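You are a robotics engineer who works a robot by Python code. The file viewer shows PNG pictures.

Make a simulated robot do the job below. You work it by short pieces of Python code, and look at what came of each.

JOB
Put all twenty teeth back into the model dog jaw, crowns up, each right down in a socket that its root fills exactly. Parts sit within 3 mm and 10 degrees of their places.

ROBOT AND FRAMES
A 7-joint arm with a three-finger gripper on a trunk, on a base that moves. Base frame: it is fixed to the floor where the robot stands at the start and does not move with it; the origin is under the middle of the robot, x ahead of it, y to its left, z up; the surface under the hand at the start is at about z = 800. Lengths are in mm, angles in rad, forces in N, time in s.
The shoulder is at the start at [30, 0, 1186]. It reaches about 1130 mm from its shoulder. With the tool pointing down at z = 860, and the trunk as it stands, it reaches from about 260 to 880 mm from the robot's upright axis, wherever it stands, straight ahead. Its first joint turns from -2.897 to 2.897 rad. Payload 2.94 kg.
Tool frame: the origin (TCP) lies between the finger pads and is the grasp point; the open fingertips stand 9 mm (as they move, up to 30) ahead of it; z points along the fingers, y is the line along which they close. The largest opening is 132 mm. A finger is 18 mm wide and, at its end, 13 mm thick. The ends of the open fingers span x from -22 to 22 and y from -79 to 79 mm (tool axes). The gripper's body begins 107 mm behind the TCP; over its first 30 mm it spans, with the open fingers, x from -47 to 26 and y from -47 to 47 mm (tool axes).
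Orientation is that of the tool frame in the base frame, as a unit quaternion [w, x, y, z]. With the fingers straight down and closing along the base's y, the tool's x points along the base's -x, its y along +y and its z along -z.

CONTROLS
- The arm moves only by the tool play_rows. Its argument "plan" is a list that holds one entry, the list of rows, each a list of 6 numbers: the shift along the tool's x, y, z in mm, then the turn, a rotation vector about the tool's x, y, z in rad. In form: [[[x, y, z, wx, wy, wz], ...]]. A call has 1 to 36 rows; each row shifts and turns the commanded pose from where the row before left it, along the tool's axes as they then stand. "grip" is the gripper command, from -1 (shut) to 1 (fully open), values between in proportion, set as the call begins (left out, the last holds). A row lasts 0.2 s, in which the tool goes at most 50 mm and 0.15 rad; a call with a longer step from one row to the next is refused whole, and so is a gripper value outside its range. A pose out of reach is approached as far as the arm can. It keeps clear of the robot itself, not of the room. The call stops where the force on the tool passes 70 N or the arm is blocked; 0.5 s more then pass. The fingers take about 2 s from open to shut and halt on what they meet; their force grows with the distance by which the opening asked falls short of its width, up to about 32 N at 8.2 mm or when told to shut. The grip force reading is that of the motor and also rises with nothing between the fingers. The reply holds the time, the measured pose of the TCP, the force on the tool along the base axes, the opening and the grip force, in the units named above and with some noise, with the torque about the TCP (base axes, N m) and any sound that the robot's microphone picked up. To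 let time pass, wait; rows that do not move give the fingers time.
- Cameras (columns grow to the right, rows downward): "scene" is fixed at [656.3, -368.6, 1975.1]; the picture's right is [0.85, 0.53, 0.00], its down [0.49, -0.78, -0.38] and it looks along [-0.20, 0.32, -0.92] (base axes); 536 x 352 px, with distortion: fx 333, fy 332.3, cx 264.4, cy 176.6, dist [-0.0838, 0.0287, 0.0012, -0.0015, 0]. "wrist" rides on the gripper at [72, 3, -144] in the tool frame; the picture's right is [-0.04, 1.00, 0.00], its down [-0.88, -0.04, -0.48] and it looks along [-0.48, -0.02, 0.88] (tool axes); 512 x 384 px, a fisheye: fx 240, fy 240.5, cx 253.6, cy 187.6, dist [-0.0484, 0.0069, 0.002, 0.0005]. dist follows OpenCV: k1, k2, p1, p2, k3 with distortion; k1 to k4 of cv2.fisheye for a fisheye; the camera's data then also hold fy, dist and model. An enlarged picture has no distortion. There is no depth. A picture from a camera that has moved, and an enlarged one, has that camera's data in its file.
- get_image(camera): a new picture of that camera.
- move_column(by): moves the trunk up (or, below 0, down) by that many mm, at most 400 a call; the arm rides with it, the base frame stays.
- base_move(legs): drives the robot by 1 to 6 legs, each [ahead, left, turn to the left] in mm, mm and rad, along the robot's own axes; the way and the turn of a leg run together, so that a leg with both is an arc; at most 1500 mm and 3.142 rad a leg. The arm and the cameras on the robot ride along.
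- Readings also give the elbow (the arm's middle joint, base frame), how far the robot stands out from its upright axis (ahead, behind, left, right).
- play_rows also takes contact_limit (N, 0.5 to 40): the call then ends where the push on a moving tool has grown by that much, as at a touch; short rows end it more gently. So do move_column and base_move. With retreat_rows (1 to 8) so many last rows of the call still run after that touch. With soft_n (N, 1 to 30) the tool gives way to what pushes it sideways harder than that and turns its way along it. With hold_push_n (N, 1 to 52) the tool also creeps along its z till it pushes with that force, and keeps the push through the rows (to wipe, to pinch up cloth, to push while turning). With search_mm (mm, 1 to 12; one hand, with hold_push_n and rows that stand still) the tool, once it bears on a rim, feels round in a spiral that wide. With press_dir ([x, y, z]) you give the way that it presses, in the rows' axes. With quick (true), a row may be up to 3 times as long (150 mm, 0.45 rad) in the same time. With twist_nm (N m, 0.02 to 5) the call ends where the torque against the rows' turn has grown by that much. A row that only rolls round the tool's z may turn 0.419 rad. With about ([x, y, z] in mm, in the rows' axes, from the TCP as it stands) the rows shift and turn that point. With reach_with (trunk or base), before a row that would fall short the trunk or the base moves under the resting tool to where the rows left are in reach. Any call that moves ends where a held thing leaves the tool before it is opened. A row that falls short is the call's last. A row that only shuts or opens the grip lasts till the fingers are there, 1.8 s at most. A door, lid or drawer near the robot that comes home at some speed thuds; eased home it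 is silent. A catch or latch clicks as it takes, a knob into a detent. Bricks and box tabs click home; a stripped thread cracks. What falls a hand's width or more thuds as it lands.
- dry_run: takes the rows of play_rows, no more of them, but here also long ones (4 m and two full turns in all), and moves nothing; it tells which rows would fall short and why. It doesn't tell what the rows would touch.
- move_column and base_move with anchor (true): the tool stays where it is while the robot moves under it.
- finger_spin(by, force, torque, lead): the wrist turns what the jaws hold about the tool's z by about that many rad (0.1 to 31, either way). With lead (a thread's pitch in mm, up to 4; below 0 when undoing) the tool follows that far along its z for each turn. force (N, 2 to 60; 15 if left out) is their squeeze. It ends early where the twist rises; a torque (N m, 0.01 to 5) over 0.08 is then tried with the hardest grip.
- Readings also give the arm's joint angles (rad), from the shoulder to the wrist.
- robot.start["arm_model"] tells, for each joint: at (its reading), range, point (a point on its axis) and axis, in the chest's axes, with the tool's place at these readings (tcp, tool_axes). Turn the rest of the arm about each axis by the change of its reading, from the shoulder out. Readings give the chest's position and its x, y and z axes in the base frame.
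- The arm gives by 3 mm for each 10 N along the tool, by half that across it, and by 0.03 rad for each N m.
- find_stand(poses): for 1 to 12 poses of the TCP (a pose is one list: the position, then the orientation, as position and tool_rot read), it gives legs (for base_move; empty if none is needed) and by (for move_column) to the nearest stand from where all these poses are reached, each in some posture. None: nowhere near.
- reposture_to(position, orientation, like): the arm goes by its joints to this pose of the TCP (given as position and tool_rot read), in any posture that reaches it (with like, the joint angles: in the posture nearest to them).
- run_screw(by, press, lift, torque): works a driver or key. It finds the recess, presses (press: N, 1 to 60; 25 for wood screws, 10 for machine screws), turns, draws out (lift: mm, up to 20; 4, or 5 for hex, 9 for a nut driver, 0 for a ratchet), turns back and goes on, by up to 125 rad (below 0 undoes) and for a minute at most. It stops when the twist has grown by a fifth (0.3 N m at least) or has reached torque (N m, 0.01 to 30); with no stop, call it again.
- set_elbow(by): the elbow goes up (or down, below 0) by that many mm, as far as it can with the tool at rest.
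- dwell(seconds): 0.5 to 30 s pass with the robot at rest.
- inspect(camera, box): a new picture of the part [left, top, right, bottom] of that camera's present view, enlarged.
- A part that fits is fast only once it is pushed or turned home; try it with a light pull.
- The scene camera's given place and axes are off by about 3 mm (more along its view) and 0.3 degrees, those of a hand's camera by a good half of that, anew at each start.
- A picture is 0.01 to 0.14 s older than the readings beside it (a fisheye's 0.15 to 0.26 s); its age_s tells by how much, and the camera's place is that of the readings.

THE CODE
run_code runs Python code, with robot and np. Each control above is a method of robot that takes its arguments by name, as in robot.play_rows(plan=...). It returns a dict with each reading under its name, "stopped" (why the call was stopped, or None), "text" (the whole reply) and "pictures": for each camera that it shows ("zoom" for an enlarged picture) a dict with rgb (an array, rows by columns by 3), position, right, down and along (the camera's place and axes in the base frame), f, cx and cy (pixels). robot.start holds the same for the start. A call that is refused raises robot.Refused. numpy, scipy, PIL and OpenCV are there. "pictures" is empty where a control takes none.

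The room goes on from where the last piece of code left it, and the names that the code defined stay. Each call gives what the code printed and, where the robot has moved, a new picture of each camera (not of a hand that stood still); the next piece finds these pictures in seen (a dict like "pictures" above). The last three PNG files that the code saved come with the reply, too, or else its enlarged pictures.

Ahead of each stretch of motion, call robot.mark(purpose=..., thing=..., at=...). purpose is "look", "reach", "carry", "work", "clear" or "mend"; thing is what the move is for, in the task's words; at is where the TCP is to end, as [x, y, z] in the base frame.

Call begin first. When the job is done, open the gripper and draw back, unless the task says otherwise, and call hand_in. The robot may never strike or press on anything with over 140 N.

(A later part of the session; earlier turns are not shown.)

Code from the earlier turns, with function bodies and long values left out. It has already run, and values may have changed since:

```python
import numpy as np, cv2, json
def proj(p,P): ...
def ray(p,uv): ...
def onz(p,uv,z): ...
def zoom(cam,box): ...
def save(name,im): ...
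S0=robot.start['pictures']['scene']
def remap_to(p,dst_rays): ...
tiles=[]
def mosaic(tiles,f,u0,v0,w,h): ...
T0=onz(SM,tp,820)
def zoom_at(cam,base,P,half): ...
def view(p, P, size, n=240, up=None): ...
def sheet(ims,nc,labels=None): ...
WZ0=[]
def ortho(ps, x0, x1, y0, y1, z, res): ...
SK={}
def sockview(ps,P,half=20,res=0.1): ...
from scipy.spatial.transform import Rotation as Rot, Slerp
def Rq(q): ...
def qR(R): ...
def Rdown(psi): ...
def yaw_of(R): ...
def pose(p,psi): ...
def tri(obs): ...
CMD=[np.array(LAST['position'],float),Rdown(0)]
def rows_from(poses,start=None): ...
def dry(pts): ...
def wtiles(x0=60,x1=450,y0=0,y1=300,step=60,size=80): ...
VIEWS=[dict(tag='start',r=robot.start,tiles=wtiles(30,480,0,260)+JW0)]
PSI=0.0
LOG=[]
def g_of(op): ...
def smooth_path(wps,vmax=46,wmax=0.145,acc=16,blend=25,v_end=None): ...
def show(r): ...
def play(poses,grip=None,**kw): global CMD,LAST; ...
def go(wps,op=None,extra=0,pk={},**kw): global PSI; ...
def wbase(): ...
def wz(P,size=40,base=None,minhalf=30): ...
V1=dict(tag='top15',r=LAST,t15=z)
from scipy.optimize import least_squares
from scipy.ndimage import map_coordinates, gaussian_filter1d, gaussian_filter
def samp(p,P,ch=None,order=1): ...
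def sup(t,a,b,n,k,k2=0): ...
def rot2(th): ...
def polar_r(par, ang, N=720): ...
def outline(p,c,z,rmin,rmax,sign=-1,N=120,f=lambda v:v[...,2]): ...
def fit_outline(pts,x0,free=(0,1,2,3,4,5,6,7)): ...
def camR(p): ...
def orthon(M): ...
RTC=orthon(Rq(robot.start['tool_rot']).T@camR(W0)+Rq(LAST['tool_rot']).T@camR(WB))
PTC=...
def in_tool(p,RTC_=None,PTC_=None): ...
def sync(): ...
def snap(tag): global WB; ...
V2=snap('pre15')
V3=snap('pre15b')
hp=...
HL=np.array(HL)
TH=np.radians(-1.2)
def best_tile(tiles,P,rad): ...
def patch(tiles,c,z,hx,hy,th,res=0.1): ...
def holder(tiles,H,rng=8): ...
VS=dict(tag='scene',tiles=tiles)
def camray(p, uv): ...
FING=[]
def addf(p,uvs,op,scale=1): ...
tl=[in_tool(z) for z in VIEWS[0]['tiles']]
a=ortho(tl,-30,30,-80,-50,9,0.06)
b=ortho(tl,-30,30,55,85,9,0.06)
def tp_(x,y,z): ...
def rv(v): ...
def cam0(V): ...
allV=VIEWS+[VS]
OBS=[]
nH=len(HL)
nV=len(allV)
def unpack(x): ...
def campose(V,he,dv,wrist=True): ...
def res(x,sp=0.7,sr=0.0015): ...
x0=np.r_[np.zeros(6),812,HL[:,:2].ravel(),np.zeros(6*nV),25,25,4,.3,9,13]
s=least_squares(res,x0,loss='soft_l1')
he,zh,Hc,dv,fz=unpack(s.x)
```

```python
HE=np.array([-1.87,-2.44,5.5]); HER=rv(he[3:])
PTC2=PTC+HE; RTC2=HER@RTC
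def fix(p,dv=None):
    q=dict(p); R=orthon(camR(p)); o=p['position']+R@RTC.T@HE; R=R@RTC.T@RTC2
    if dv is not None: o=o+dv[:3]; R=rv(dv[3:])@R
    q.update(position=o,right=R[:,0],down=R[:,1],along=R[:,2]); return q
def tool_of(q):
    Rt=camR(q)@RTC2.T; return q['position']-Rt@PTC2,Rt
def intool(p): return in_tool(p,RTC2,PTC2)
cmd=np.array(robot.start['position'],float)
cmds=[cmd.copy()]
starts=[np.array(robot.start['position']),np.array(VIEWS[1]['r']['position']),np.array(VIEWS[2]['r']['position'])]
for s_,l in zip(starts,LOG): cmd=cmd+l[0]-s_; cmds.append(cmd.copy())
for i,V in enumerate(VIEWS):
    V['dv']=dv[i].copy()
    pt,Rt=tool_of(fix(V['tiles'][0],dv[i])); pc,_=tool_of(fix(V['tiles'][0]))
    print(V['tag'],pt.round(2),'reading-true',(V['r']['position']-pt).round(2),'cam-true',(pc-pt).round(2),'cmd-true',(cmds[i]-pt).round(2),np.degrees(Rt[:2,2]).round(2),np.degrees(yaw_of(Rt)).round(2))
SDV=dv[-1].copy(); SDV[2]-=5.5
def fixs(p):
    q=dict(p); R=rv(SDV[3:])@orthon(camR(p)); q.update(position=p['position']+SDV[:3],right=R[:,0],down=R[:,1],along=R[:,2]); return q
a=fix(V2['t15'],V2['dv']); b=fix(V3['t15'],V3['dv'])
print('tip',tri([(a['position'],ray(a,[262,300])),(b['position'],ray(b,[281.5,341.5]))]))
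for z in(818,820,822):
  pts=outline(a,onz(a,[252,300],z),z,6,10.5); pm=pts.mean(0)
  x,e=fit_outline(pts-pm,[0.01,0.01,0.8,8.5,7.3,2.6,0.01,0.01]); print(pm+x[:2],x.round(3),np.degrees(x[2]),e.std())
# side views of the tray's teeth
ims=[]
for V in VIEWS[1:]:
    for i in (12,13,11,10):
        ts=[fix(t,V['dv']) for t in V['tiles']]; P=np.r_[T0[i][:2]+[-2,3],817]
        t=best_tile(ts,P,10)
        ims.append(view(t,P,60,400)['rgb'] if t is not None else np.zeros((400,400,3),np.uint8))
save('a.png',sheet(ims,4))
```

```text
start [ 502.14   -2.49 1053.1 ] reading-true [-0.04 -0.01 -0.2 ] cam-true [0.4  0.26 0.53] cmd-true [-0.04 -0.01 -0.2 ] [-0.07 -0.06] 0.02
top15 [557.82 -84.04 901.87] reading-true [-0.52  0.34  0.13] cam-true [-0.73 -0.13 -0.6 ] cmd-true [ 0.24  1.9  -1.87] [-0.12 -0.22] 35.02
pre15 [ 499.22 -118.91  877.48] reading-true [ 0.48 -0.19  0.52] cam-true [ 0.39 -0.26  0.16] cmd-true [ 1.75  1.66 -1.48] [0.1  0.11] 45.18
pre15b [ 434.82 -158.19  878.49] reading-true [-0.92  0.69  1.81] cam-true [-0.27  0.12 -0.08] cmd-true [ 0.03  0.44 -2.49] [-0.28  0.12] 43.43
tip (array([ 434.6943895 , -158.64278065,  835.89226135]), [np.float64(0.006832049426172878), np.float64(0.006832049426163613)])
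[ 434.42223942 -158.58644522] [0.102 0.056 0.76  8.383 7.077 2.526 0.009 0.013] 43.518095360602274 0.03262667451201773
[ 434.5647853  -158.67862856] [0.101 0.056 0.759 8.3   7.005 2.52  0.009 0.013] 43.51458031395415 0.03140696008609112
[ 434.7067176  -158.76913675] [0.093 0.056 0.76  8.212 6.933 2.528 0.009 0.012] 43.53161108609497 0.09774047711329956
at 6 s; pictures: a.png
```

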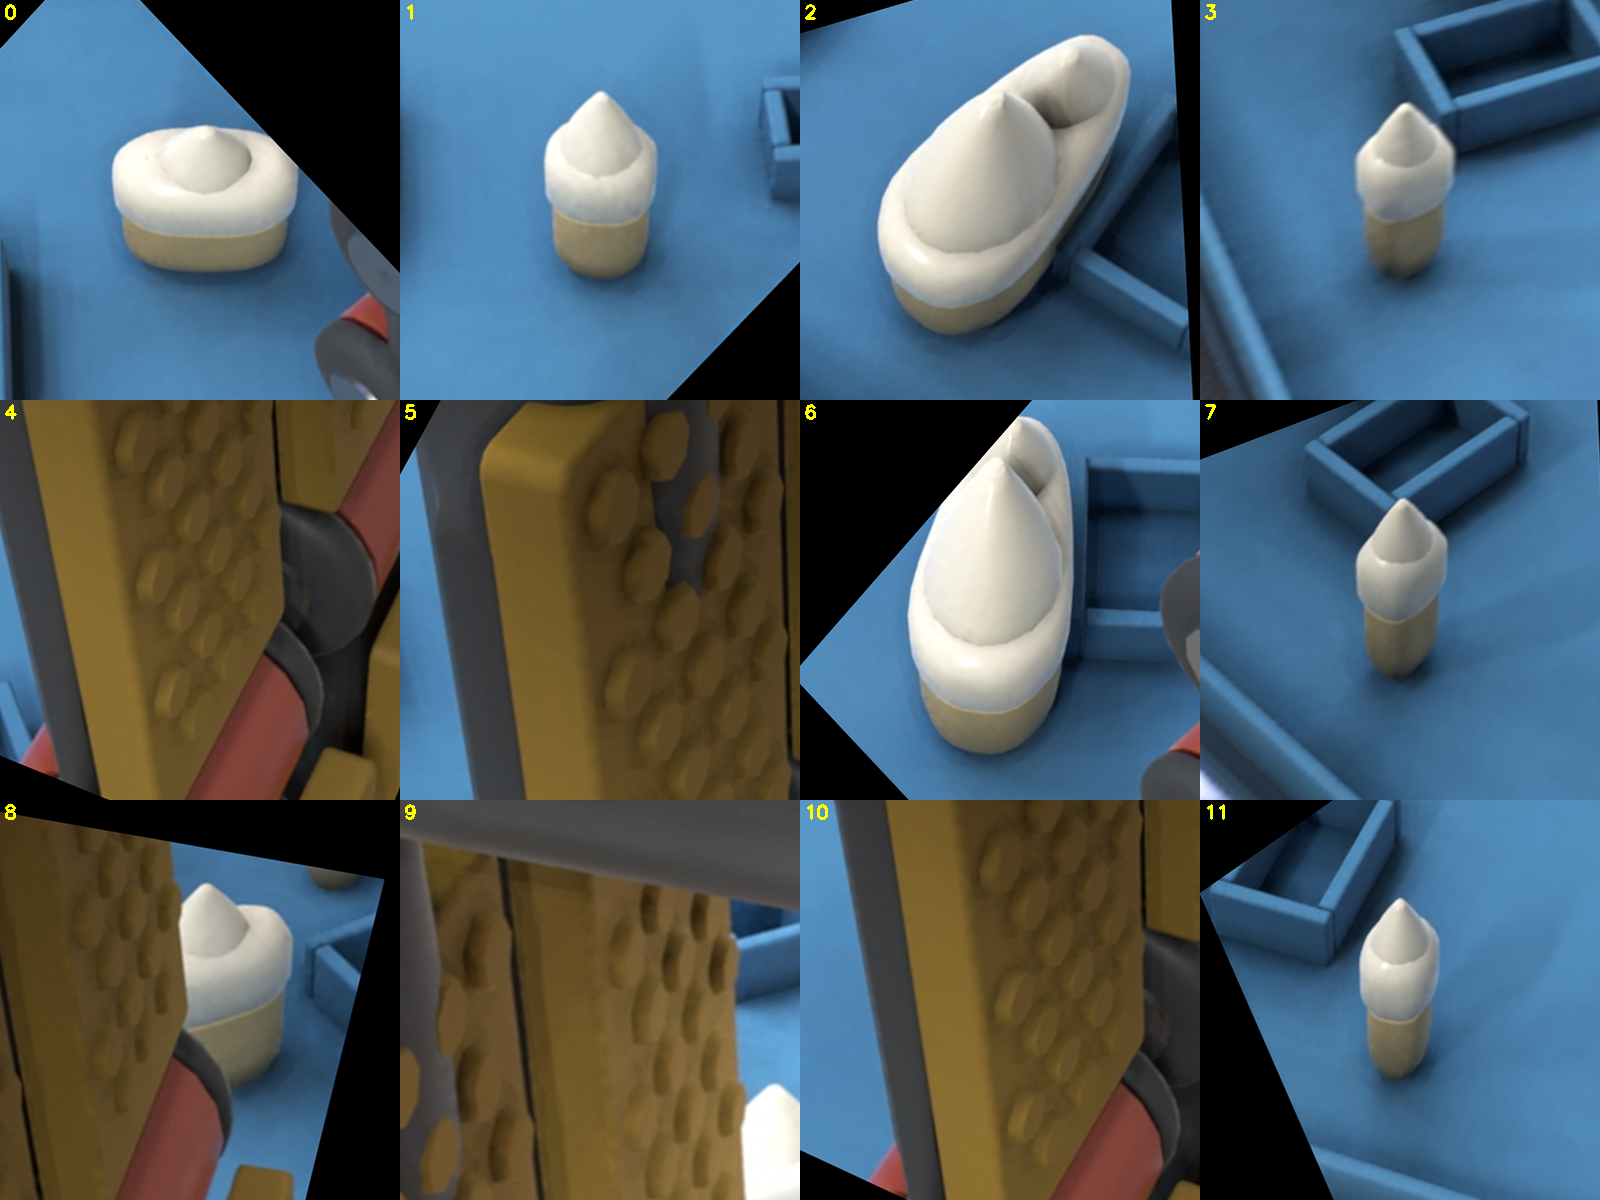

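```python
ims=[]
def bt(V,P,rad=10): return best_tile([fix(t,V.get('dv')) for t in V['tiles']],P,rad)
z9=fix(wz(np.array([272,0,817.]),60),V3['dv']); z10=fix(wz(np.array([328,-47,817.]),40),V3['dv'])
for t,P in[(z10,[328,-47,817.]),(z9,[270,0,817.]),(bt(V1,np.array([518,49,817.])),[518,49,817.]),(fix(WZ0[4],VIEWS[0]['dv']),[521,494,817.]),(fix(WZ0[6],VIEWS[0]['dv']),[524,337,817.]),(fix(WZ0[3],VIEWS[0]['dv']),[476,452,817.])]:
    P=np.array(P); ims.append(view(t,P,54,600)['rgb']); d=P-t['position']; print(np.degrees(np.arctan2(np.hypot(*d[:2]),-d[2])))
save('a.png',sheet(ims,3))
```

```text
40.03600964642461
49.588169151706616
37.6626504253337
53.321142024507
43.07263584469434
50.54341701958103
at 6 s; pictures: a.png
```

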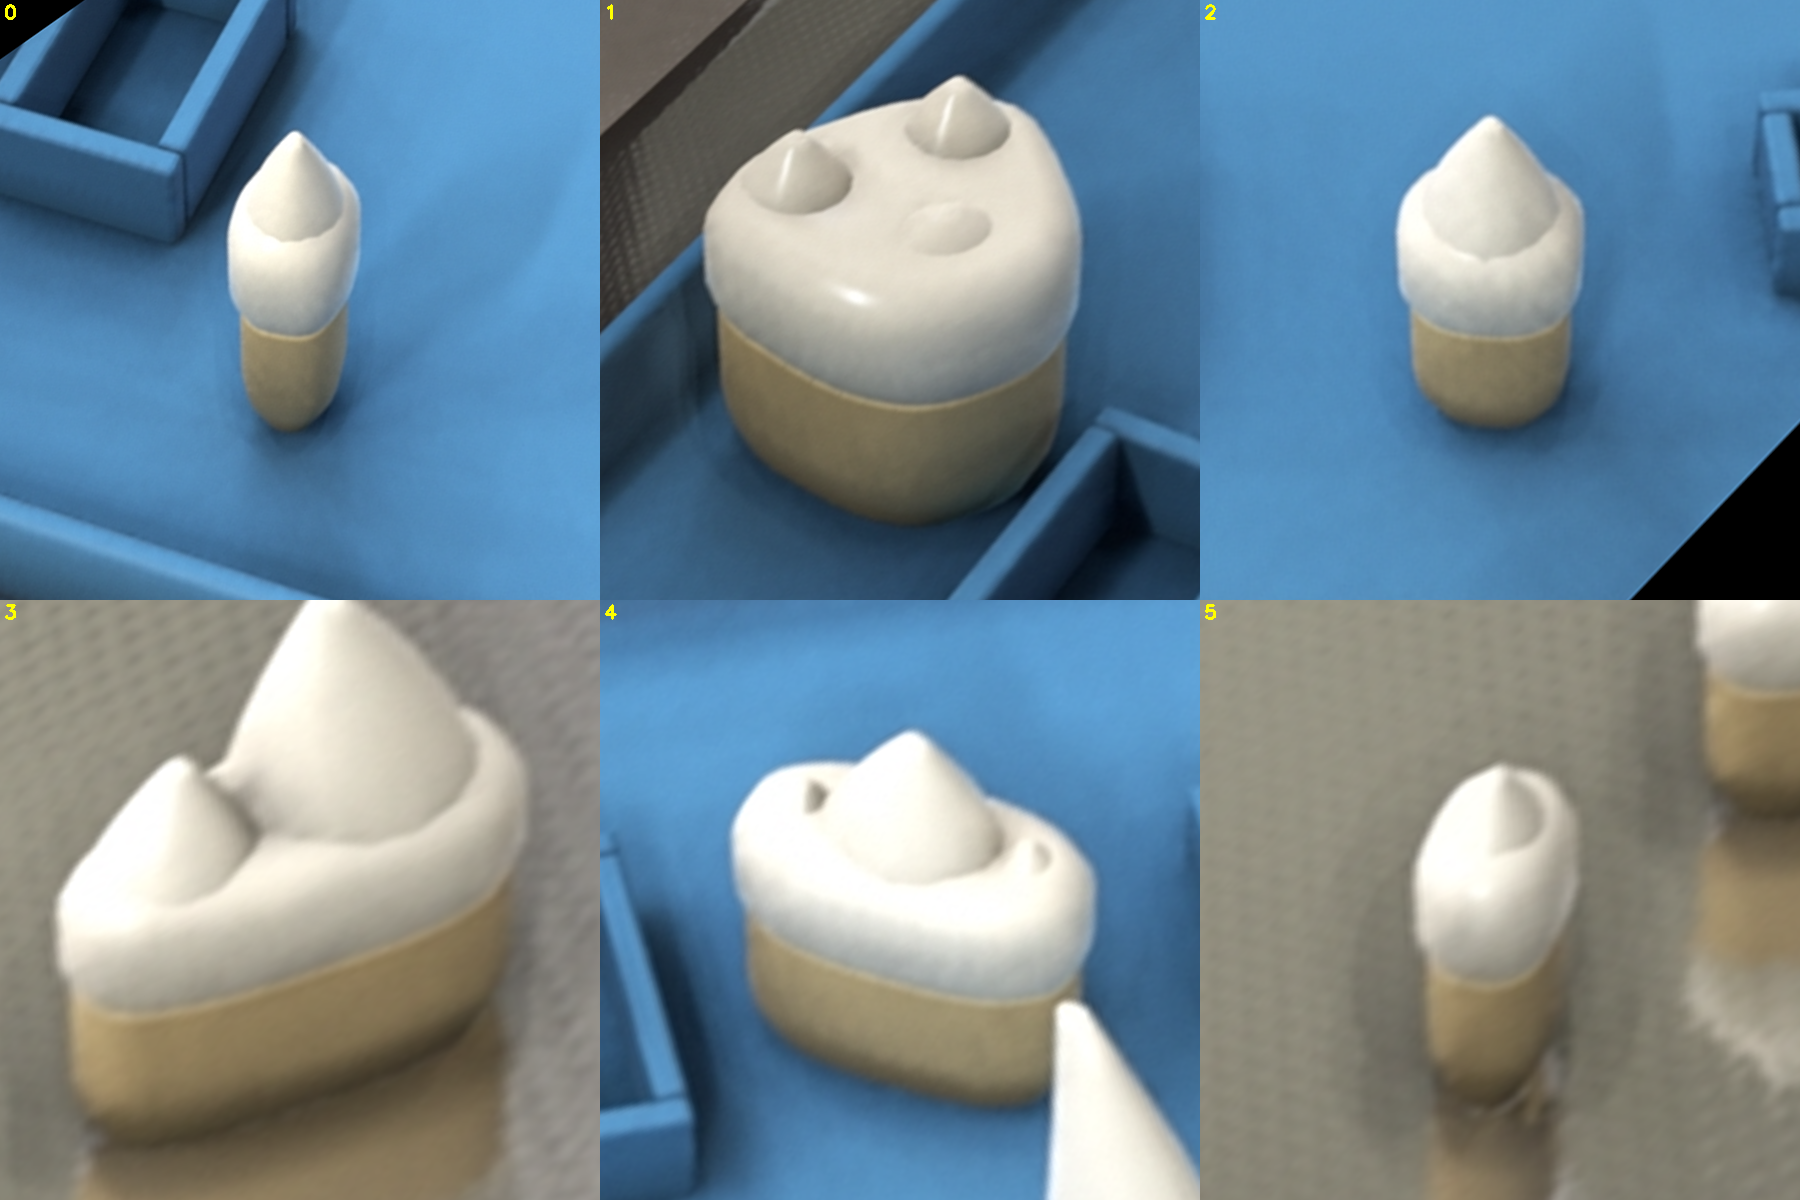

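```python
NT=64; TT=np.linspace(0,2*np.pi,NT,endpoint=False)+1e-5
DEF=dict(x=0,y=0,z=0,rx=0,ry=0,yaw=0,a=7.3,b=6,n=2.5,k=0,k2=0,ch=1.3,hch=3,hr=14,o=1.0,h1=2.5,h2=8,h3=11,st=0.8,cx=0,cy=0,ca=6,cb=5.5,ht=35,tx=0,ty=0)
def parts(m):
    S=lambda o,z,s=1:np.c_[sup(TT,(m['a']+o)*s,(m['b']+o)*s,m['n'],m['k'],m['k2']),np.full(NT,z)]
    root=np.vstack([S(-m['ch'],0),S(0,m['hch']),S(0,m['hr'])])
    hr=m['hr']; o=m['o']
    crown=np.vstack([S(0,hr),S(o,hr+m['h1']),S(o,hr+m['h2']),S(o,hr+m['h2']+.6*(m['h3']-m['h2']),1-.35*(1-m['st'])),S(o,hr+m['h3'],m['st'])])
    H=m['ht']-hr-m['h3']; cs=[]
    for t,s in((0,1),(.35,.76),(.7,.42),(.96,.09),(1,.02)):
        cs.append(np.c_[m['cx']+m['tx']*t*t+m['ca']*s*np.cos(TT[::2]),m['cy']+m['ty']*t*t+m['cb']*s*np.sin(TT[::2]),np.full(NT//2,hr+m['h3']+H*t)])
    R=mR(m); t=np.array([m['x'],m['y'],m['z']])
    return [p@R.T+t for p in(root,crown,np.vstack(cs))]
def mR(m): return rv([m['rx'],m['ry'],0])@rv([0,0,m['yaw']])@(np.eye(3))
def inside(poly,pts,margin=0):
    poly=poly.astype(np.float32)
    return np.array([cv2.pointPolygonTest(poly,(float(u),float(v)),True)>-margin for u,v in pts])
def contour(m,p,step=4,occl=None,usecusp=True,skip=None):
    ps=parts(m); uv=[proj(p,q) for q in ps]
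    hs=[cv2.convexHull(u.astype(np.float32),returnPoints=False).ravel() for u in uv]
    out=[]
    for k in range(3 if usecusp else 2):
        h=hs[k]; u=uv[k]; c=u[h].mean(0); I=[]
        a=u[h]; b=u[np.roll(h,-1)]; L=np.linalg.norm(b-a,axis=1); s=np.r_[0,np.cumsum(L)]
        ss=np.arange(0,s[-1],step); e=np.searchsorted(s,ss,side='right')-1; w=(ss-s[e])/L[e]
        i,j=h[e],np.roll(h,-1)[e]; pt=u[i]*(1-w[:,None])+u[j]*w[:,None]
        d=(b-a)[e]/L[e][:,None]; nn=np.c_[d[:,1],-d[:,0]]; nn*=np.sign(((pt-c)*nn).sum(1))[:,None]
        ok=np.ones(len(pt),bool)
        for k2 in {0:(1,2),1:(2,),2:(1,)}[k]: ok&=~inside(uv[k2][hs[k2]],pt,2.5)
        for poly in (occl or []): ok&=~inside(poly,pt,4)
        hh,ww=p['rgb'].shape[:2]; ok&=(pt[:,0]>8)&(pt[:,1]>8)&(pt[:,0]<ww-8)&(pt[:,1]<hh-8)
        if skip is not None: ok&=~skip(k,pt)
        out.append((i[ok],j[ok],w[ok],pt[ok],nn[ok]))
    return out
def edges(p,cs,R):
    im=p['rgb'].astype(np.float32); out=[]
    F=[im[...,0]-im[...,2],im.min(2),im.min(2)]
    t=np.arange(-R-3,R+3.01,.25)
    for k,(i,j,w,pt,nn) in enumerate(cs):
        if len(pt)==0: out.append((pt,np.zeros(0))); continue
        v=0
        for o in(-1.5,0,1.5):
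            q=pt[:,None]+t[None,:,None]*nn[:,None]+o*nn[:,None,::-1]*[1,-1]
            v=v+map_coordinates(F[k],[q[...,1],q[...,0]],order=1,mode='nearest')/3
        g=-gaussian_filter1d(v,4,axis=1,order=1)*4
        sc_=g*np.exp(-.5*(t/(R*.9))**2); sc_[:,np.abs(t)>R]=-1; jj=sc_.argmax(1)
        for _ in range(6):
            ii=np.arange(len(jj)); up=g[ii,np.minimum(jj+1,len(t)-1)]>g[ii,jj]; dn=g[ii,np.maximum(jj-1,0)]>g[ii,jj]; jj=jj+up-(dn&~up)
        gg=g[np.arange(len(jj)),jj]
        out.append((pt+t[jj][:,None]*nn,np.clip((gg-1.5)/4,0,1)))
    return out
SCALE=dict(rx=.03,ry=.03,yaw=.05,n=.3,k=.05,k2=.05,st=.05)
def fitm(m,views,free,prior={},Rs=(16,10,6,4,3),occl=None,usecusp=True,vfree=0,wroot=1,skip=None,verbose=True):
    m=dict(m); m0=dict(m); sc_=np.array([SCALE.get(f,1.) for f in free]); nv=len(views)
    off=np.zeros((nv,2))
    for R in Rs:
        D=[]
        for vi,p in enumerate(views):
            q=dict(p); q['cx']=p['cx']+off[vi,0]; q['cy']=p['cy']+off[vi,1]
            cs=contour(m,q,occl=occl[vi] if occl else None,usecusp=usecusp,skip=skip); D.append((cs,edges(p,cs,R)))
        def res(x,raw=False):
            mm=dict(m); mm.update({f:m0[f]+v*s for f,v,s in zip(free,x,sc_)}); ps=parts(mm); out=[]
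            of=x[len(free):].reshape(-1,2) if vfree else np.zeros((nv,2))
            for vi,(p,(cs,es)) in enumerate(zip(views,D)):
                for k,((i,j,w,pt,nn),(e,wt)) in enumerate(zip(cs,es)):
                    if len(i)==0: continue
                    uv=proj(p,ps[k][i]*(1-w[:,None])+ps[k][j]*w[:,None])+of[vi]
                    out.append(((uv-e)*nn).sum(1)*wt*(wroot if k==0 else 1)*(.4 if k==2 else 1))
            out=np.concatenate(out); cs_=max(.6,R/6)
            if raw: return out
            out=np.sign(out)*np.sqrt(np.log1p((out/cs_)**2))*cs_
            pr=[(mm[f]-m0[f])/prior.get(f,s*5) for f,s in zip(free,sc_)]
            return np.r_[out,pr,of.ravel()/vfree if vfree else []]
        x0=np.r_[[(m[f]-m0[f])/s for f,s in zip(free,sc_)],off.ravel() if vfree else []]
        s=least_squares(res,x0,max_nfev=12,diff_step=None)
        m.update({f:m0[f]+v*s_ for f,v,s_ in zip(free,s.x,sc_)})
        if vfree: off=s.x[len(free):].reshape(-1,2)
    e=res(s.x,True); m['_e']=float(np.mean(np.minimum(np.abs(e),2))); m['_off']=off
    if verbose: print({f:round(float(np.degrees(m[f]) if f in('rx','ry','yaw') else m[f]),3 if f in('k','k2') else 2) for f in free},'err %.2f n %d'%(m['_e'],len(e)))
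    return m
def draw(m,p,size=None,n=500,off=(0,0),occl=None,usecusp=True):
    q=dict(p); q['cx']=p['cx']+off[0]; q['cy']=p['cy']+off[1]
    cs=contour(m,q,step=3,occl=occl,usecusp=usecusp); uv=np.vstack([proj(q,a) for a in parts(m)]); c=(uv.min(0)+uv.max(0))/2; h=(uv.max(0)-uv.min(0)).max()*.62 if size is None else size/2
    s=n/(2*h); M=np.array([[s,0,n/2-c[0]*s],[0,s,n/2-c[1]*s]])
    im=cv2.warpAffine(p['rgb'],M,(n,n),flags=cv2.INTER_CUBIC)
    for k,cc in enumerate(cs):
        for u in cc[3]: cv2.circle(im,tuple(np.round((u-c)*s+n/2).astype(int).tolist()),1,[(0,255,0),(255,0,0),(255,0,255)][k],-1)
    return im
def views_of(P,Vs,rad=12):
    out=[bt(V,np.array(P,float),rad) for V in Vs]; return [o for o in out if o is not None]
v13=views_of([517,49,820],VIEWS[:2],14)
m=dict(DEF,x=517,y=48.5,z=803,yaw=0.1)
m=fitm(m,v13,['x','y','z','yaw'],Rs=(20,14,8),vfree=0)
ALL=['x','y','z','yaw','a','b','ch','hch','hr','o','h1','h2','h3','st','ht','ca','cb']
m13=fitm(m,v13,ALL,Rs=(8,5,3,3))
v10=views_of([328,-47,817],VIEWS[:3],12)+[z10]
m=dict(m13,x=328,y=-47,yaw=2.1,a=6,b=4.6,ca=4.5,cb=4,ht=33)
m=fitm(m,v10,['x','y','yaw'],Rs=(20,14,8))
m10=fitm(m,v10,ALL+['k','k2'],Rs=(8,5,3,3))
save('a.png',sheet([draw(m13,p) for p in v13]+[draw(m10,p) for p in v10],3))
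```

```text
{'x': 517.3, 'y': 50.0, 'z': 803.6, 'yaw': -10.47} err 0.57 n 140
{'x': 517.28, 'y': 49.99, 'z': 802.13, 'yaw': -11.56, 'a': 7.24, 'b': 5.85, 'ch': 1.56, 'hch': 4.78, 'hr': 15.33, 'o': 0.94, 'h1': 2.35, 'h2': 9.05, 'h3': 11.17, 'st': 0.78, 'ht': 38.81, 'ca': 6.34, 'cb': 5.83} err 0.15 n 141
{'x': 327.27, 'y': -46.38, 'yaw': 95.33} err 0.61 n 296
{'x': 327.23, 'y': -46.39, 'z': 802.01, 'yaw': 95.75, 'a': 6.08, 'b': 4.58, 'ch': 1.73, 'hch': 4.4, 'hr': 15.6, 'o': 0.98, 'h1': 2.46, 'h2': 8.62, 'h3': 11.22, 'st': 0.73, 'ht': 35.96, 'ca': 5.33, 'cb': 4.25, 'k': 0.005, 'k2': -0.017} err 0.41 n 311
at 6 s; pictures: a.png
```

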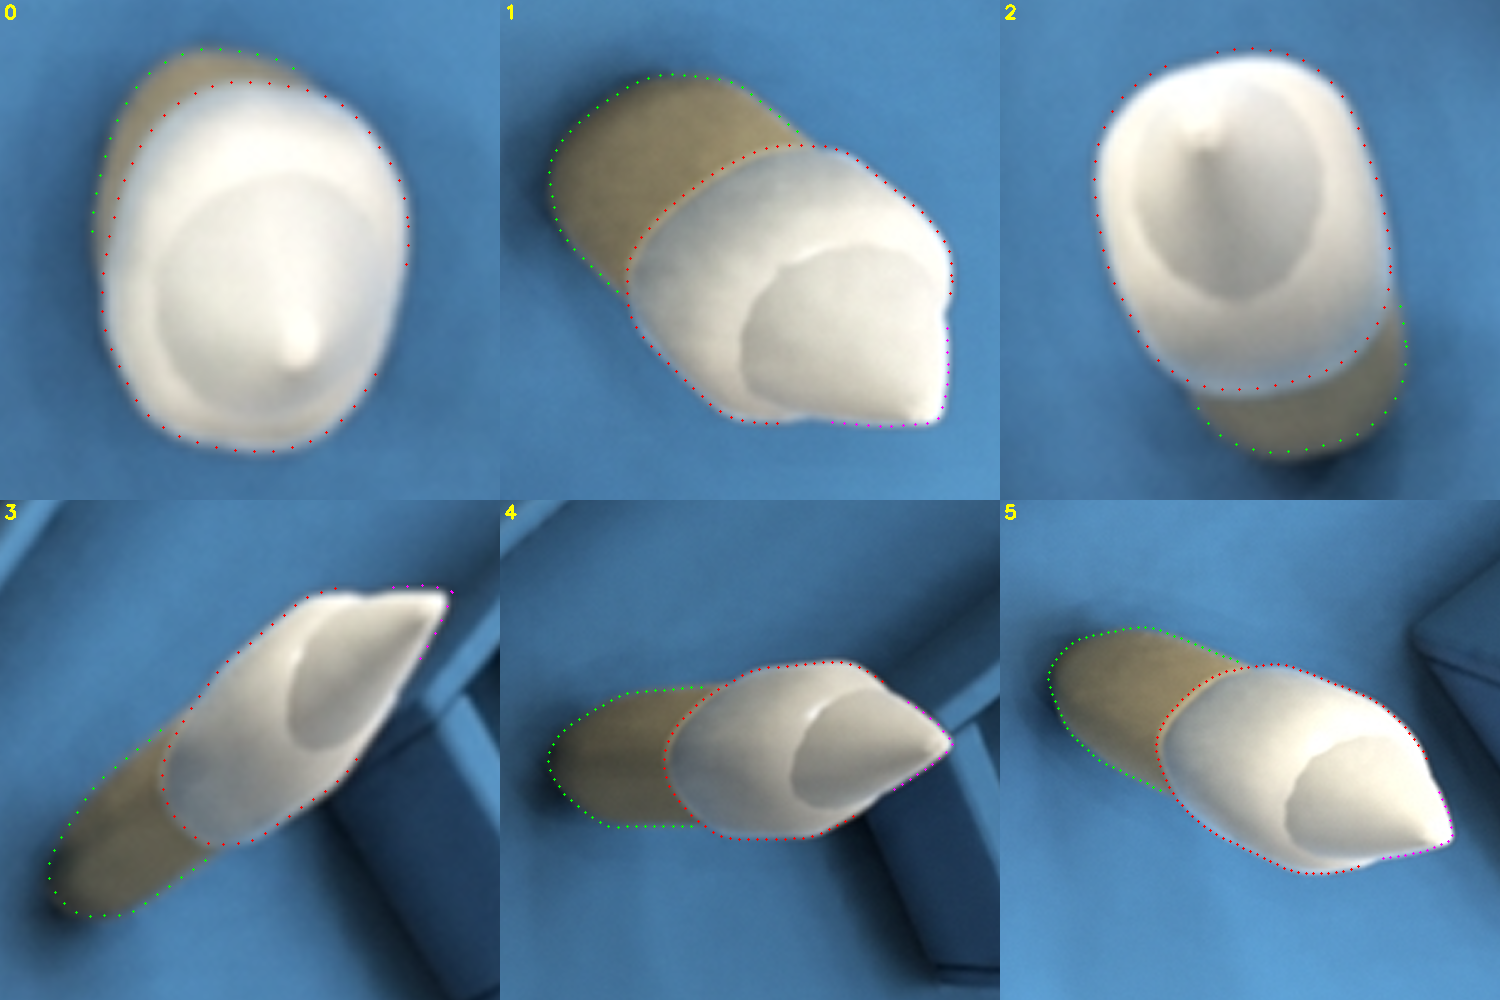

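```python
def finger_occl(p,op):
    """silhouettes of the fingers in picture p (p has the fixed pose; any frame)."""
    pt,Rt=tool_of(p); out=[]
    for xc,sg in((0,-1),(13.2,1),(-13.2,1)):
        for (y0,y1,z0,z1,w) in((0,4,-45,30.5,9.5),(3,14,-45,30.5,9.5),(3,20,-45,12,11)):
            B=np.array([[xc+a*w,sg*(op/2+y),z] for a in(-1,1) for y in(y0,y1) for z in(z0,z1)])
            out.append(cv2.convexHull(proj(p,B@Rt.T+pt).astype(np.float32))[:,0])
    return out
a=fix(V2['t15'],V2['dv']); b=fix(V3['t15'],V3['dv'])
m=dict(m13,x=434.6,y=-158.7,z=797.5,yaw=np.radians(43.5))
m15=fitm(m,[a,b],['x','y','z','yaw'],Rs=(10,6,4))
m15b=fitm(m15,[a,b],['x','y','z','yaw','a','b'],Rs=(4,3))
save('a.png',sheet([draw(m15,p) for p in (a,b)],2))
pt,Rt=tool_of(b); print(pt, Rt.T@(np.array([m15['x'],m15['y'],m15['z']])-pt))
```

```text
{'x': 434.65, 'y': -158.67, 'z': 798.31, 'yaw': 44.18} err 0.47 n 260
{'x': 434.63, 'y': -158.67, 'z': 798.38, 'yaw': 44.15, 'a': 7.23, 'b': 5.8} err 0.40 n 260
[ 434.81867006 -158.19055924  878.49459921] [ 0.28015943 -0.61305966 80.18068892]
at 6 s; pictures: a.png
```

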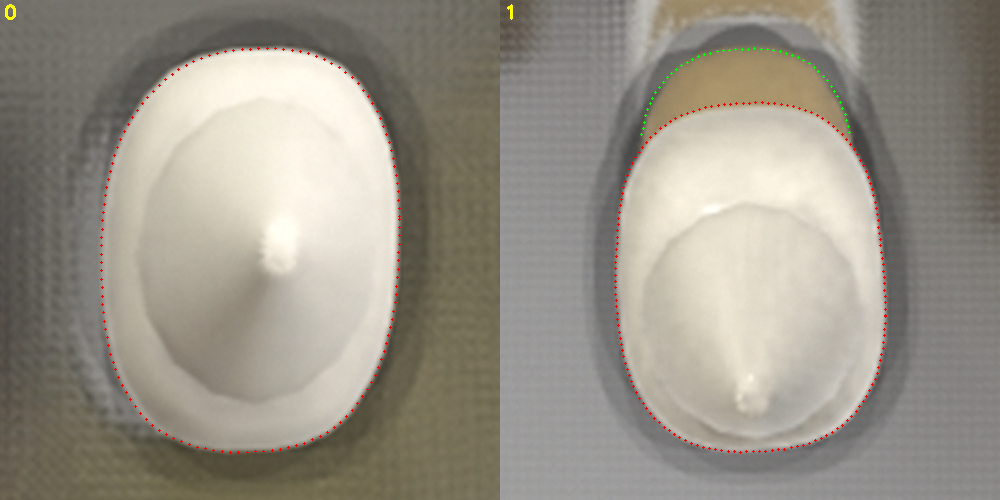

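```python
PROF={k:m13[k] for k in('ch','hch','hr','o','h1','h2','h3','st')}
CMD[0]=pt.copy()
tg=[434.65,-158.67,845.8]; psi=np.radians(44.0)
robot.mark(purpose='reach',thing='first premolar tooth',at=tg)
r=go([tg+[psi]],op=24,extra=2,pk=dict(acc=10))
V4=snap('at15')
HANDBOX=[228,128,288,188]
z=fix(zoom('wrist',HANDBOX)); V4['t15']=z
pt,Rt=tool_of(z); print(pt)
oc=finger_occl(z,r['opening'])
m=fitm(m15,[z],['x','y','z','yaw'],occl=[oc],Rs=(20,12,6,4),prior=dict(z=1))
print(Rt.T@(np.array([m['x'],m['y'],m['z']])-pt))
save('a.png',draw(m,z,size=512,n=900,occl=oc))
```

```text
{'t': 7.8, 'stopped': None, 'position': [434.3, -159.9, 845.2], 'wrist_force': [-0.2, 0.2, -0.3], 'opening': 23.9, 'grasp_force': 0.5} yaw 43.79 tilt [-0.15  0.06] q7 -1.152 []
cam in tool [  73.2     2.8  -143.61]
[ 434.36523612 -161.28574417  845.25368461]
{'x': 435.88, 'y': -158.6, 'z': 798.12, 'yaw': 44.52} err 0.47 n 180
[-2.91540958  0.73896579 47.14107908]
at 8 s; pictures: scene, wrist, a.png
```

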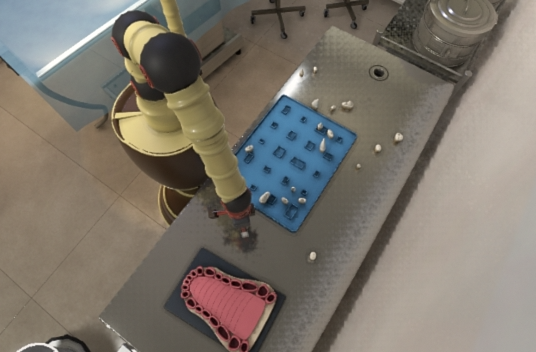

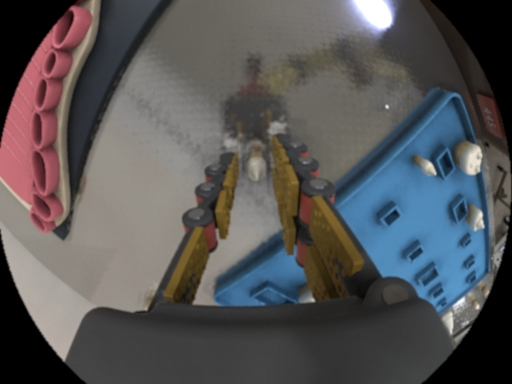

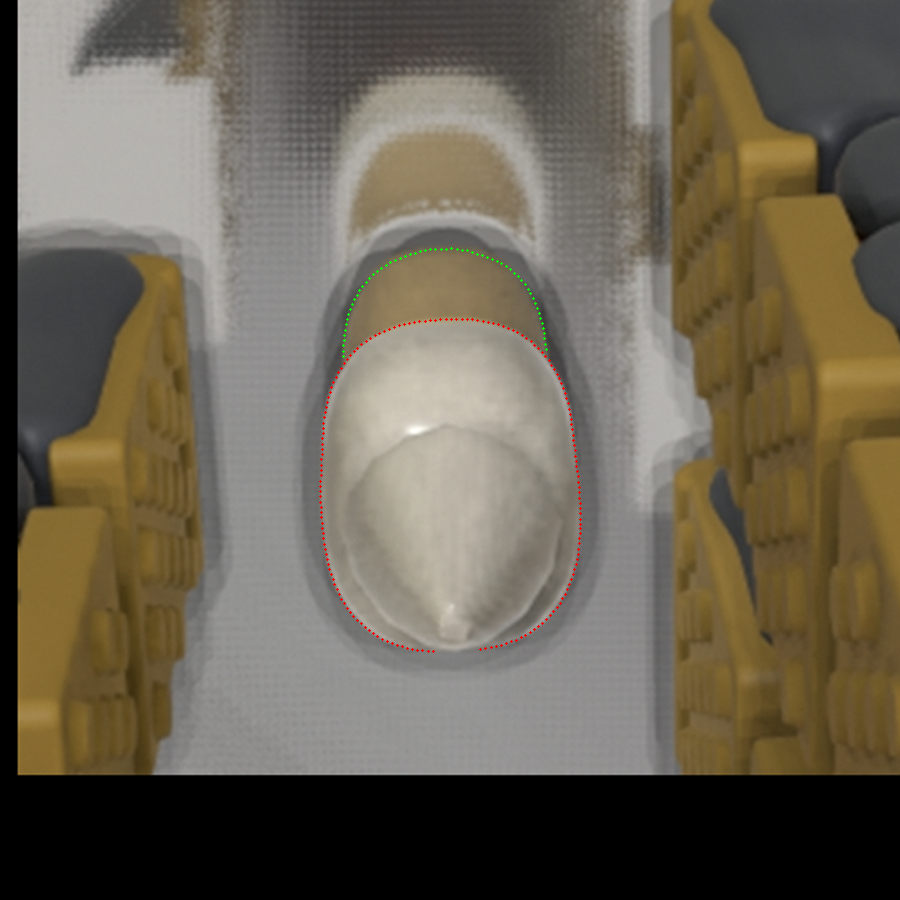

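```python
def tpos(m): return np.array([m['x'],m['y'],m['z']])
def nudge(dworld,dpsi=0,op=None,extra=2,n=1,**kw):
    global PSI
    p0=CMD[0].copy(); poses=[(p0+np.array(dworld)*(i+1)/n,Rdown(PSI+dpsi*(i+1)/n)) for i in range(n)]; PSI+=dpsi
    return play(poses+[poses[-1]]*extra,grip=None if op is None else g_of(op),**kw)
d=Rt@np.array([-2.9,.74,0]); print(d)
r=nudge(d)
V5=snap('at15b'); z=fix(zoom('wrist',HANDBOX)); V5['t15']=z
pt,Rt=tool_of(z); print(pt); oc=finger_occl(z,r['opening'])
m=fitm(m15,[z],['x','y','z','yaw'],occl=[oc],Rs=(20,12,6,4),prior=dict(z=1))
print(Rt.T@(tpos(m)-pt)); print(r['text'])
for l in LOG: print(l[2]['joint angles'],l[2]['chest position'],l[2]['robot x, y, heading'])
```

```text
[1.57472419 2.5451566  0.00464993]
{'t': 8.5, 'stopped': None, 'position': [436.5, -158.0, 844.1], 'wrist_force': [-0.2, 0.6, 0.5], 'opening': 23.9, 'grasp_force': 0.0} yaw 43.90 tilt [0. 0.] q7 -1.145 []
cam in tool [  72.94    4.97 -144.5 ]
[ 434.87413989 -157.90919974  844.81284144]
{'x': 435.62, 'y': -157.21, 'z': 798.19, 'yaw': 44.37} err 0.51 n 184
[-1.07813579 -0.13645922 46.62246023]
t: 8.5
position: [436.5, -158.0, 844.1]
tool_rot: [0.0, -0.374, 0.928, 0.0]
wrist_force: [-0.2, 0.6, 0.5]
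mean force: [0.14, 0.27, 0.43]
ft_torque: [0.03, 0.01, -0.02]
opening: 23.9
grasp_force: 0.0
joint angles: [0.374, 0.271, 0.684, 1.878, 0.007, 0.305, -1.145]
elbow: [280.7, -95.9, 1497.1]
joints allow a turn about the tool's z of: [4.014, -1.745]
trunk travel left (down, up): [-250.0, 290.0]
robot x, y, heading: [-1.2, 0.2, 0.0]
stands out: [497.0, 270.0, 273.0, 270.0]
chest position: [5.2, 0.6, 1185.3]
chest axes: [[1.0, 0.0, -0.0039], [0.0, 1.0, 0.0004], [0.0039, -0.0004, 1.0]]
[0.157, 0.349, 0.546, 1.693, -0.005, 0.55, -0.764] [6.3, -0.3, 1185.7] [-1.2, 0.2, 0.0]
[0.25, 0.293, 0.611, 1.799, 0.007, 0.431, -1.044] [4.7, -0.8, 1184.8] [-1.2, 0.2, 0.0]
[0.374, 0.209, 0.651, 1.913, 0.003, 0.37, -1.133] [5.0, 0.6, 1185.2] [-1.2, 0.2, 0.0]
[0.38, 0.271, 0.686, 1.88, 0.007, 0.305, -1.152] [5.1, 0.5, 1185.3] [-1.2, 0.2, 0.0]
[0.374, 0.271, 0.684, 1.878, 0.007, 0.305, -1.145] [5.2, 0.6, 1185.3] [-1.2, 0.2, 0.0]
at 9 s; pictures: scene, wrist, 314_zoom.png
```

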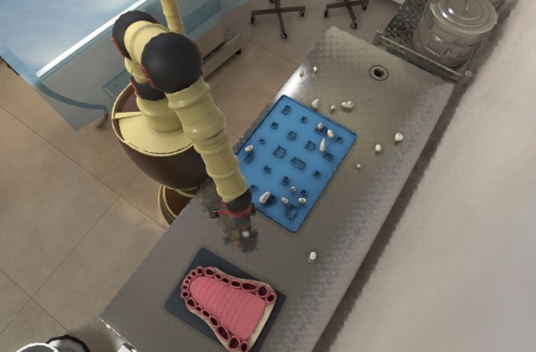

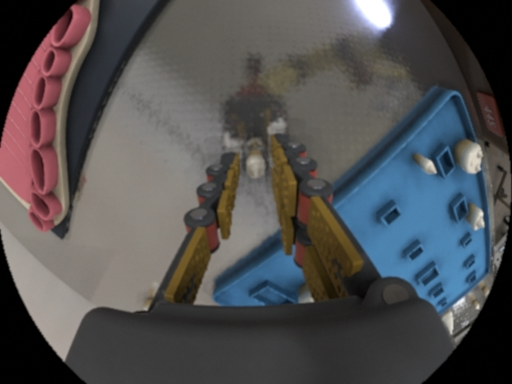

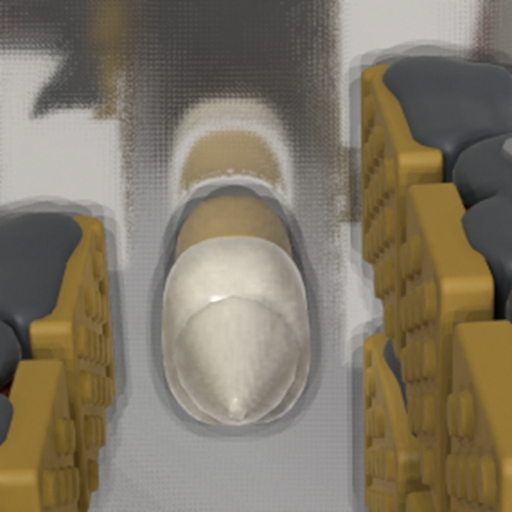

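```python
def grip(op,n=3):
    return play([(CMD[0].copy(),CMD[1])]*n,grip=g_of(op))
r=grip(9.0,4)
V6=snap('held15'); z=fix(zoom('wrist',HANDBOX)); V6['t15']=z
pt,Rt=tool_of(z); print(pt); oc=finger_occl(z,r['opening']+1.5)
m=fitm(m,[z],['x','y','z','yaw','rx','ry'],occl=[oc],Rs=(14,10,6,4),prior=dict(z=1))
print(Rt.T@(tpos(m)-pt))
save('a.png',draw(m,z,size=512,n=900,occl=oc))
```

```text
{'t': 10.1, 'stopped': None, 'position': [434.2, -158.1, 846.0], 'wrist_force': [0.0, 0.6, -0.1], 'opening': 13.9, 'grasp_force': 15.4} yaw 43.90 tilt [-0.15  0.06] q7 -1.147 []
cam in tool [  72.77    2.8  -142.51]
[ 434.17631158 -159.2035755   844.79636662]
{'x': 434.29, 'y': -158.85, 'z': 798.33, 'yaw': 44.18, 'rx': -0.49, 'ry': 0.62} err 0.57 n 182
[-0.37786874 -0.09375735 46.46365509]
at 10 s; pictures: scene, wrist, a.png
```

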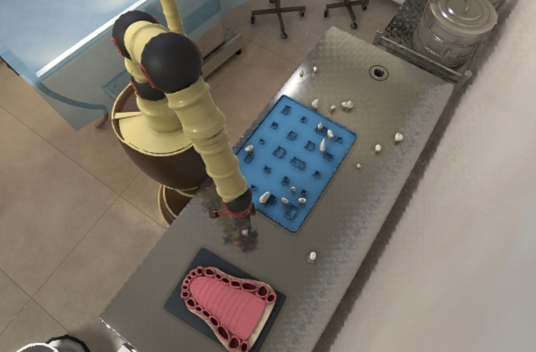

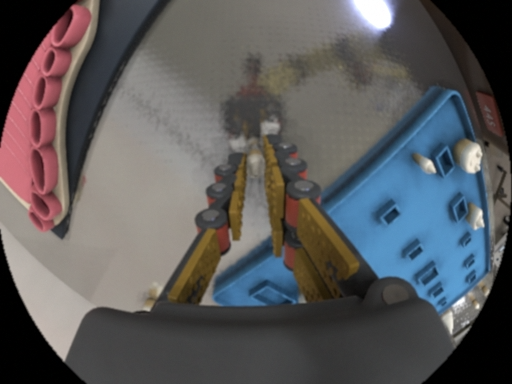

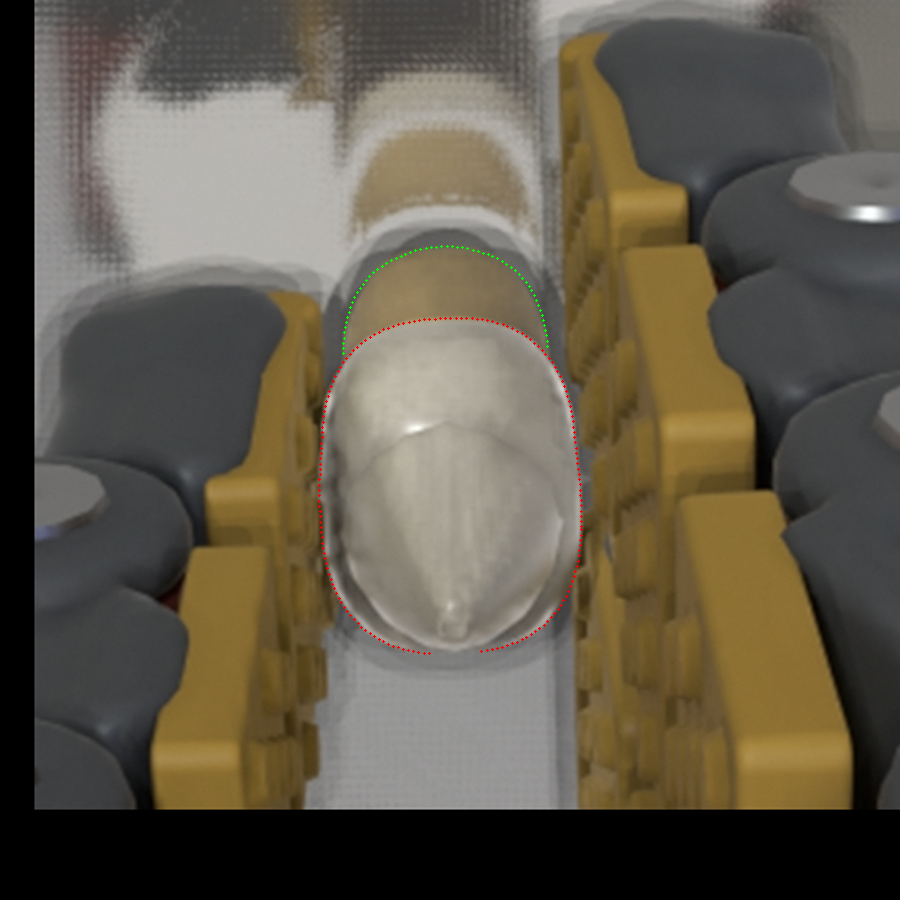

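```python
SKp={}
for k,P in SK.items():
    d=(P-S0['position'])@orthon(camR(S0)); q=fixs(S0); d=camR(q)@d
    SKp[k]=q['position']+d*(835-q['position'][2])/d[2]
print({k:v[:2].round(1).tolist() for k,v in SKp.items()})
def held_model(m,z):
    pt,Rt=tool_of(z); h=dict(m); return dict(t=Rt.T@(tpos(m)-pt),R=Rt.T@mR(m),m=dict(m))
HELD=held_model(m,z)
CMD[0]=pt.copy()
tg=[478,-405,915]
robot.mark(purpose='carry',thing='first premolar tooth',at=[474,-472,866])
r=go([[pt[0],pt[1],900,PSI],tg+[0]],extra=2,pk=dict(blend=40))
V7=snap('overjaw')
def jaw_tiles(V,keys=None,size=62):
    b=V['base']; out=[]; bf=fix(b)
    for k in (keys or SKp):
        P=SKp[k]; uv=proj(bf,P)
        if not(5<uv[0]<507 and 5<uv[1]<295) or np.hypot(uv[0]-254,uv[1]-188)>245: continue
        rad=dict(P4=27,M1=21,C=19,P3=20,P2=17,M2=18).get(k[:-1],13)
        if best_tile([fix(t) for t in out],P,rad) is not None: continue
        out.append(wz(P,rad*3,minhalf=size/2))
    V['tiles']=V['tiles']+out; print(len(out),'tiles'); return out
jaw_tiles(V7)
save('a.png',ortho([fix(t) for t in V7['tiles']],360,680,-530,-280,835,0.2))
```

```text
{'I1L': [387.1, -407.5], 'I1R': [387.8, -423.7], 'I2L': [390.8, -390.3], 'I2R': [393.0, -441.0], 'I3L': [402.6, -372.1], 'I3R': [406.5, -458.0], 'CL': [434.6, -357.9], 'CR': [439.4, -469.1], 'P1L': [465.6, -353.0], 'P1R': [471.4, -470.9], 'P2L': [493.9, -350.8], 'P2R': [499.6, -470.4], 'P3L': [527.6, -342.2], 'P3R': [533.8, -475.7], 'P4L': [570.8, -326.8], 'P4R': [577.2, -487.1], 'M1L': [616.6, -315.2], 'M1R': [625.1, -494.7], 'M2L': [648.3, -319.0], 'M2R': [656.1, -487.0]}
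{'t': 13.2, 'stopped': None, 'position': [478.1, -402.9, 918.2], 'wrist_force': [0.4, -0.1, -0.5], 'opening': 13.5, 'grasp_force': 14.8} yaw 0.00 tilt [-0.23 -0.11] q7 -0.728 []
cam in tool [  72.48    4.71 -143.82]
15 tiles
at 13 s; pictures: scene, wrist, a.png
```

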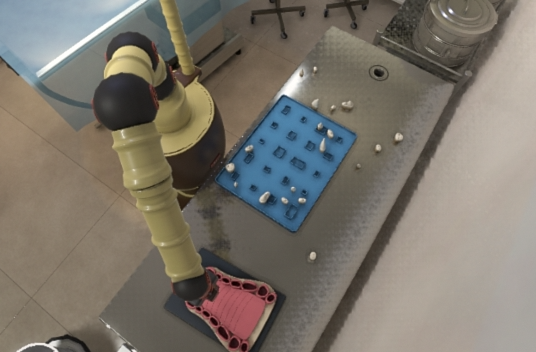

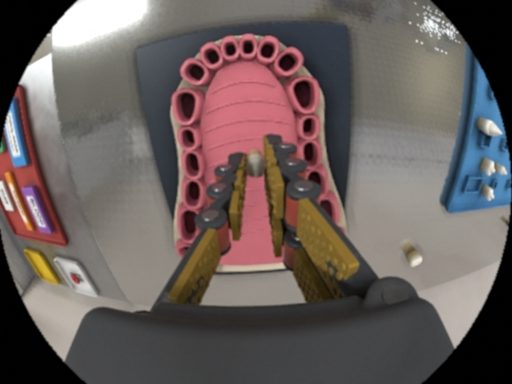

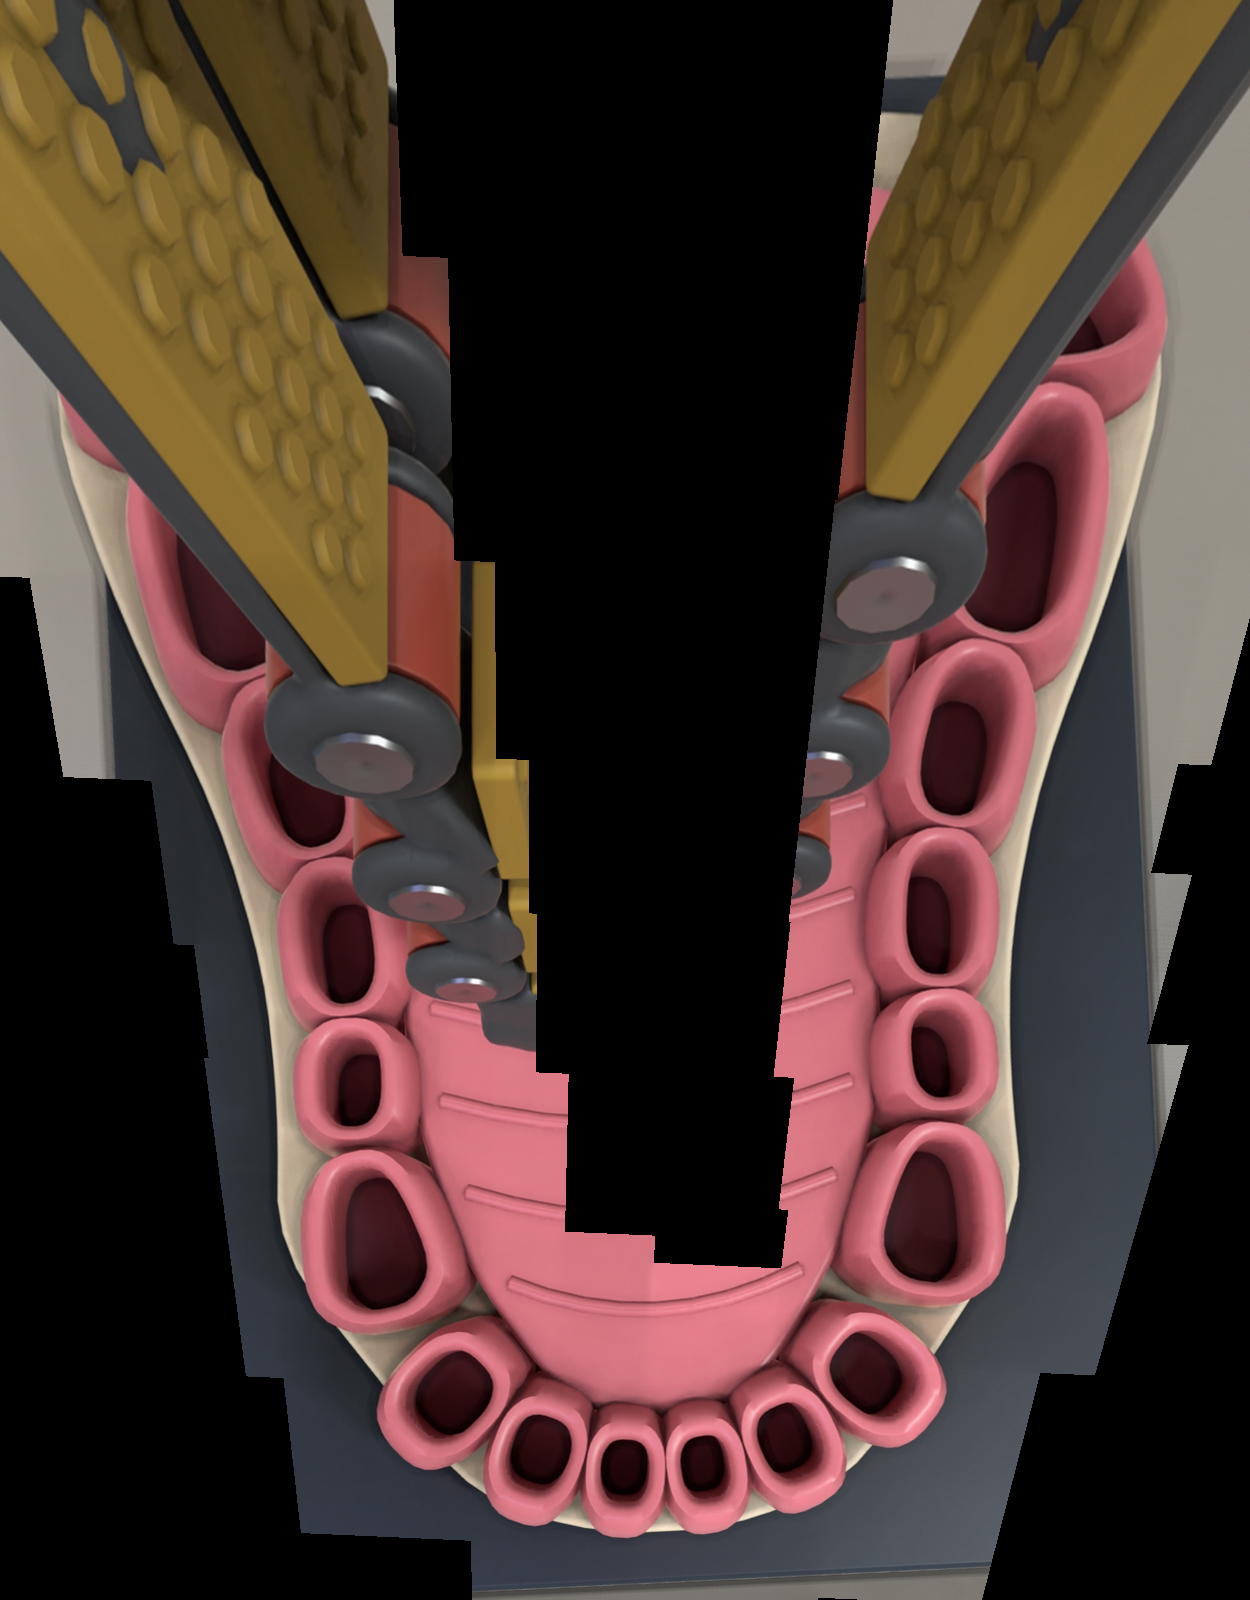

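```python
T7=[fix(t) for t in V7['tiles']]
ks=['I1L','I2L','I3L','CL','P1L','P2L','I1R','I2R','I3R','CR','P1R','P2R']
ims=[]
for k in ks:
    h=20 if k[0]=='C' or k[:2]=='P2' else 14
    ims.append(sockview(T7,SKp[k],h,h*2/450)[:450,:450])
save('a.png',sheet(ims,4,ks))
```

```text
at 13 s; pictures: a.png
```

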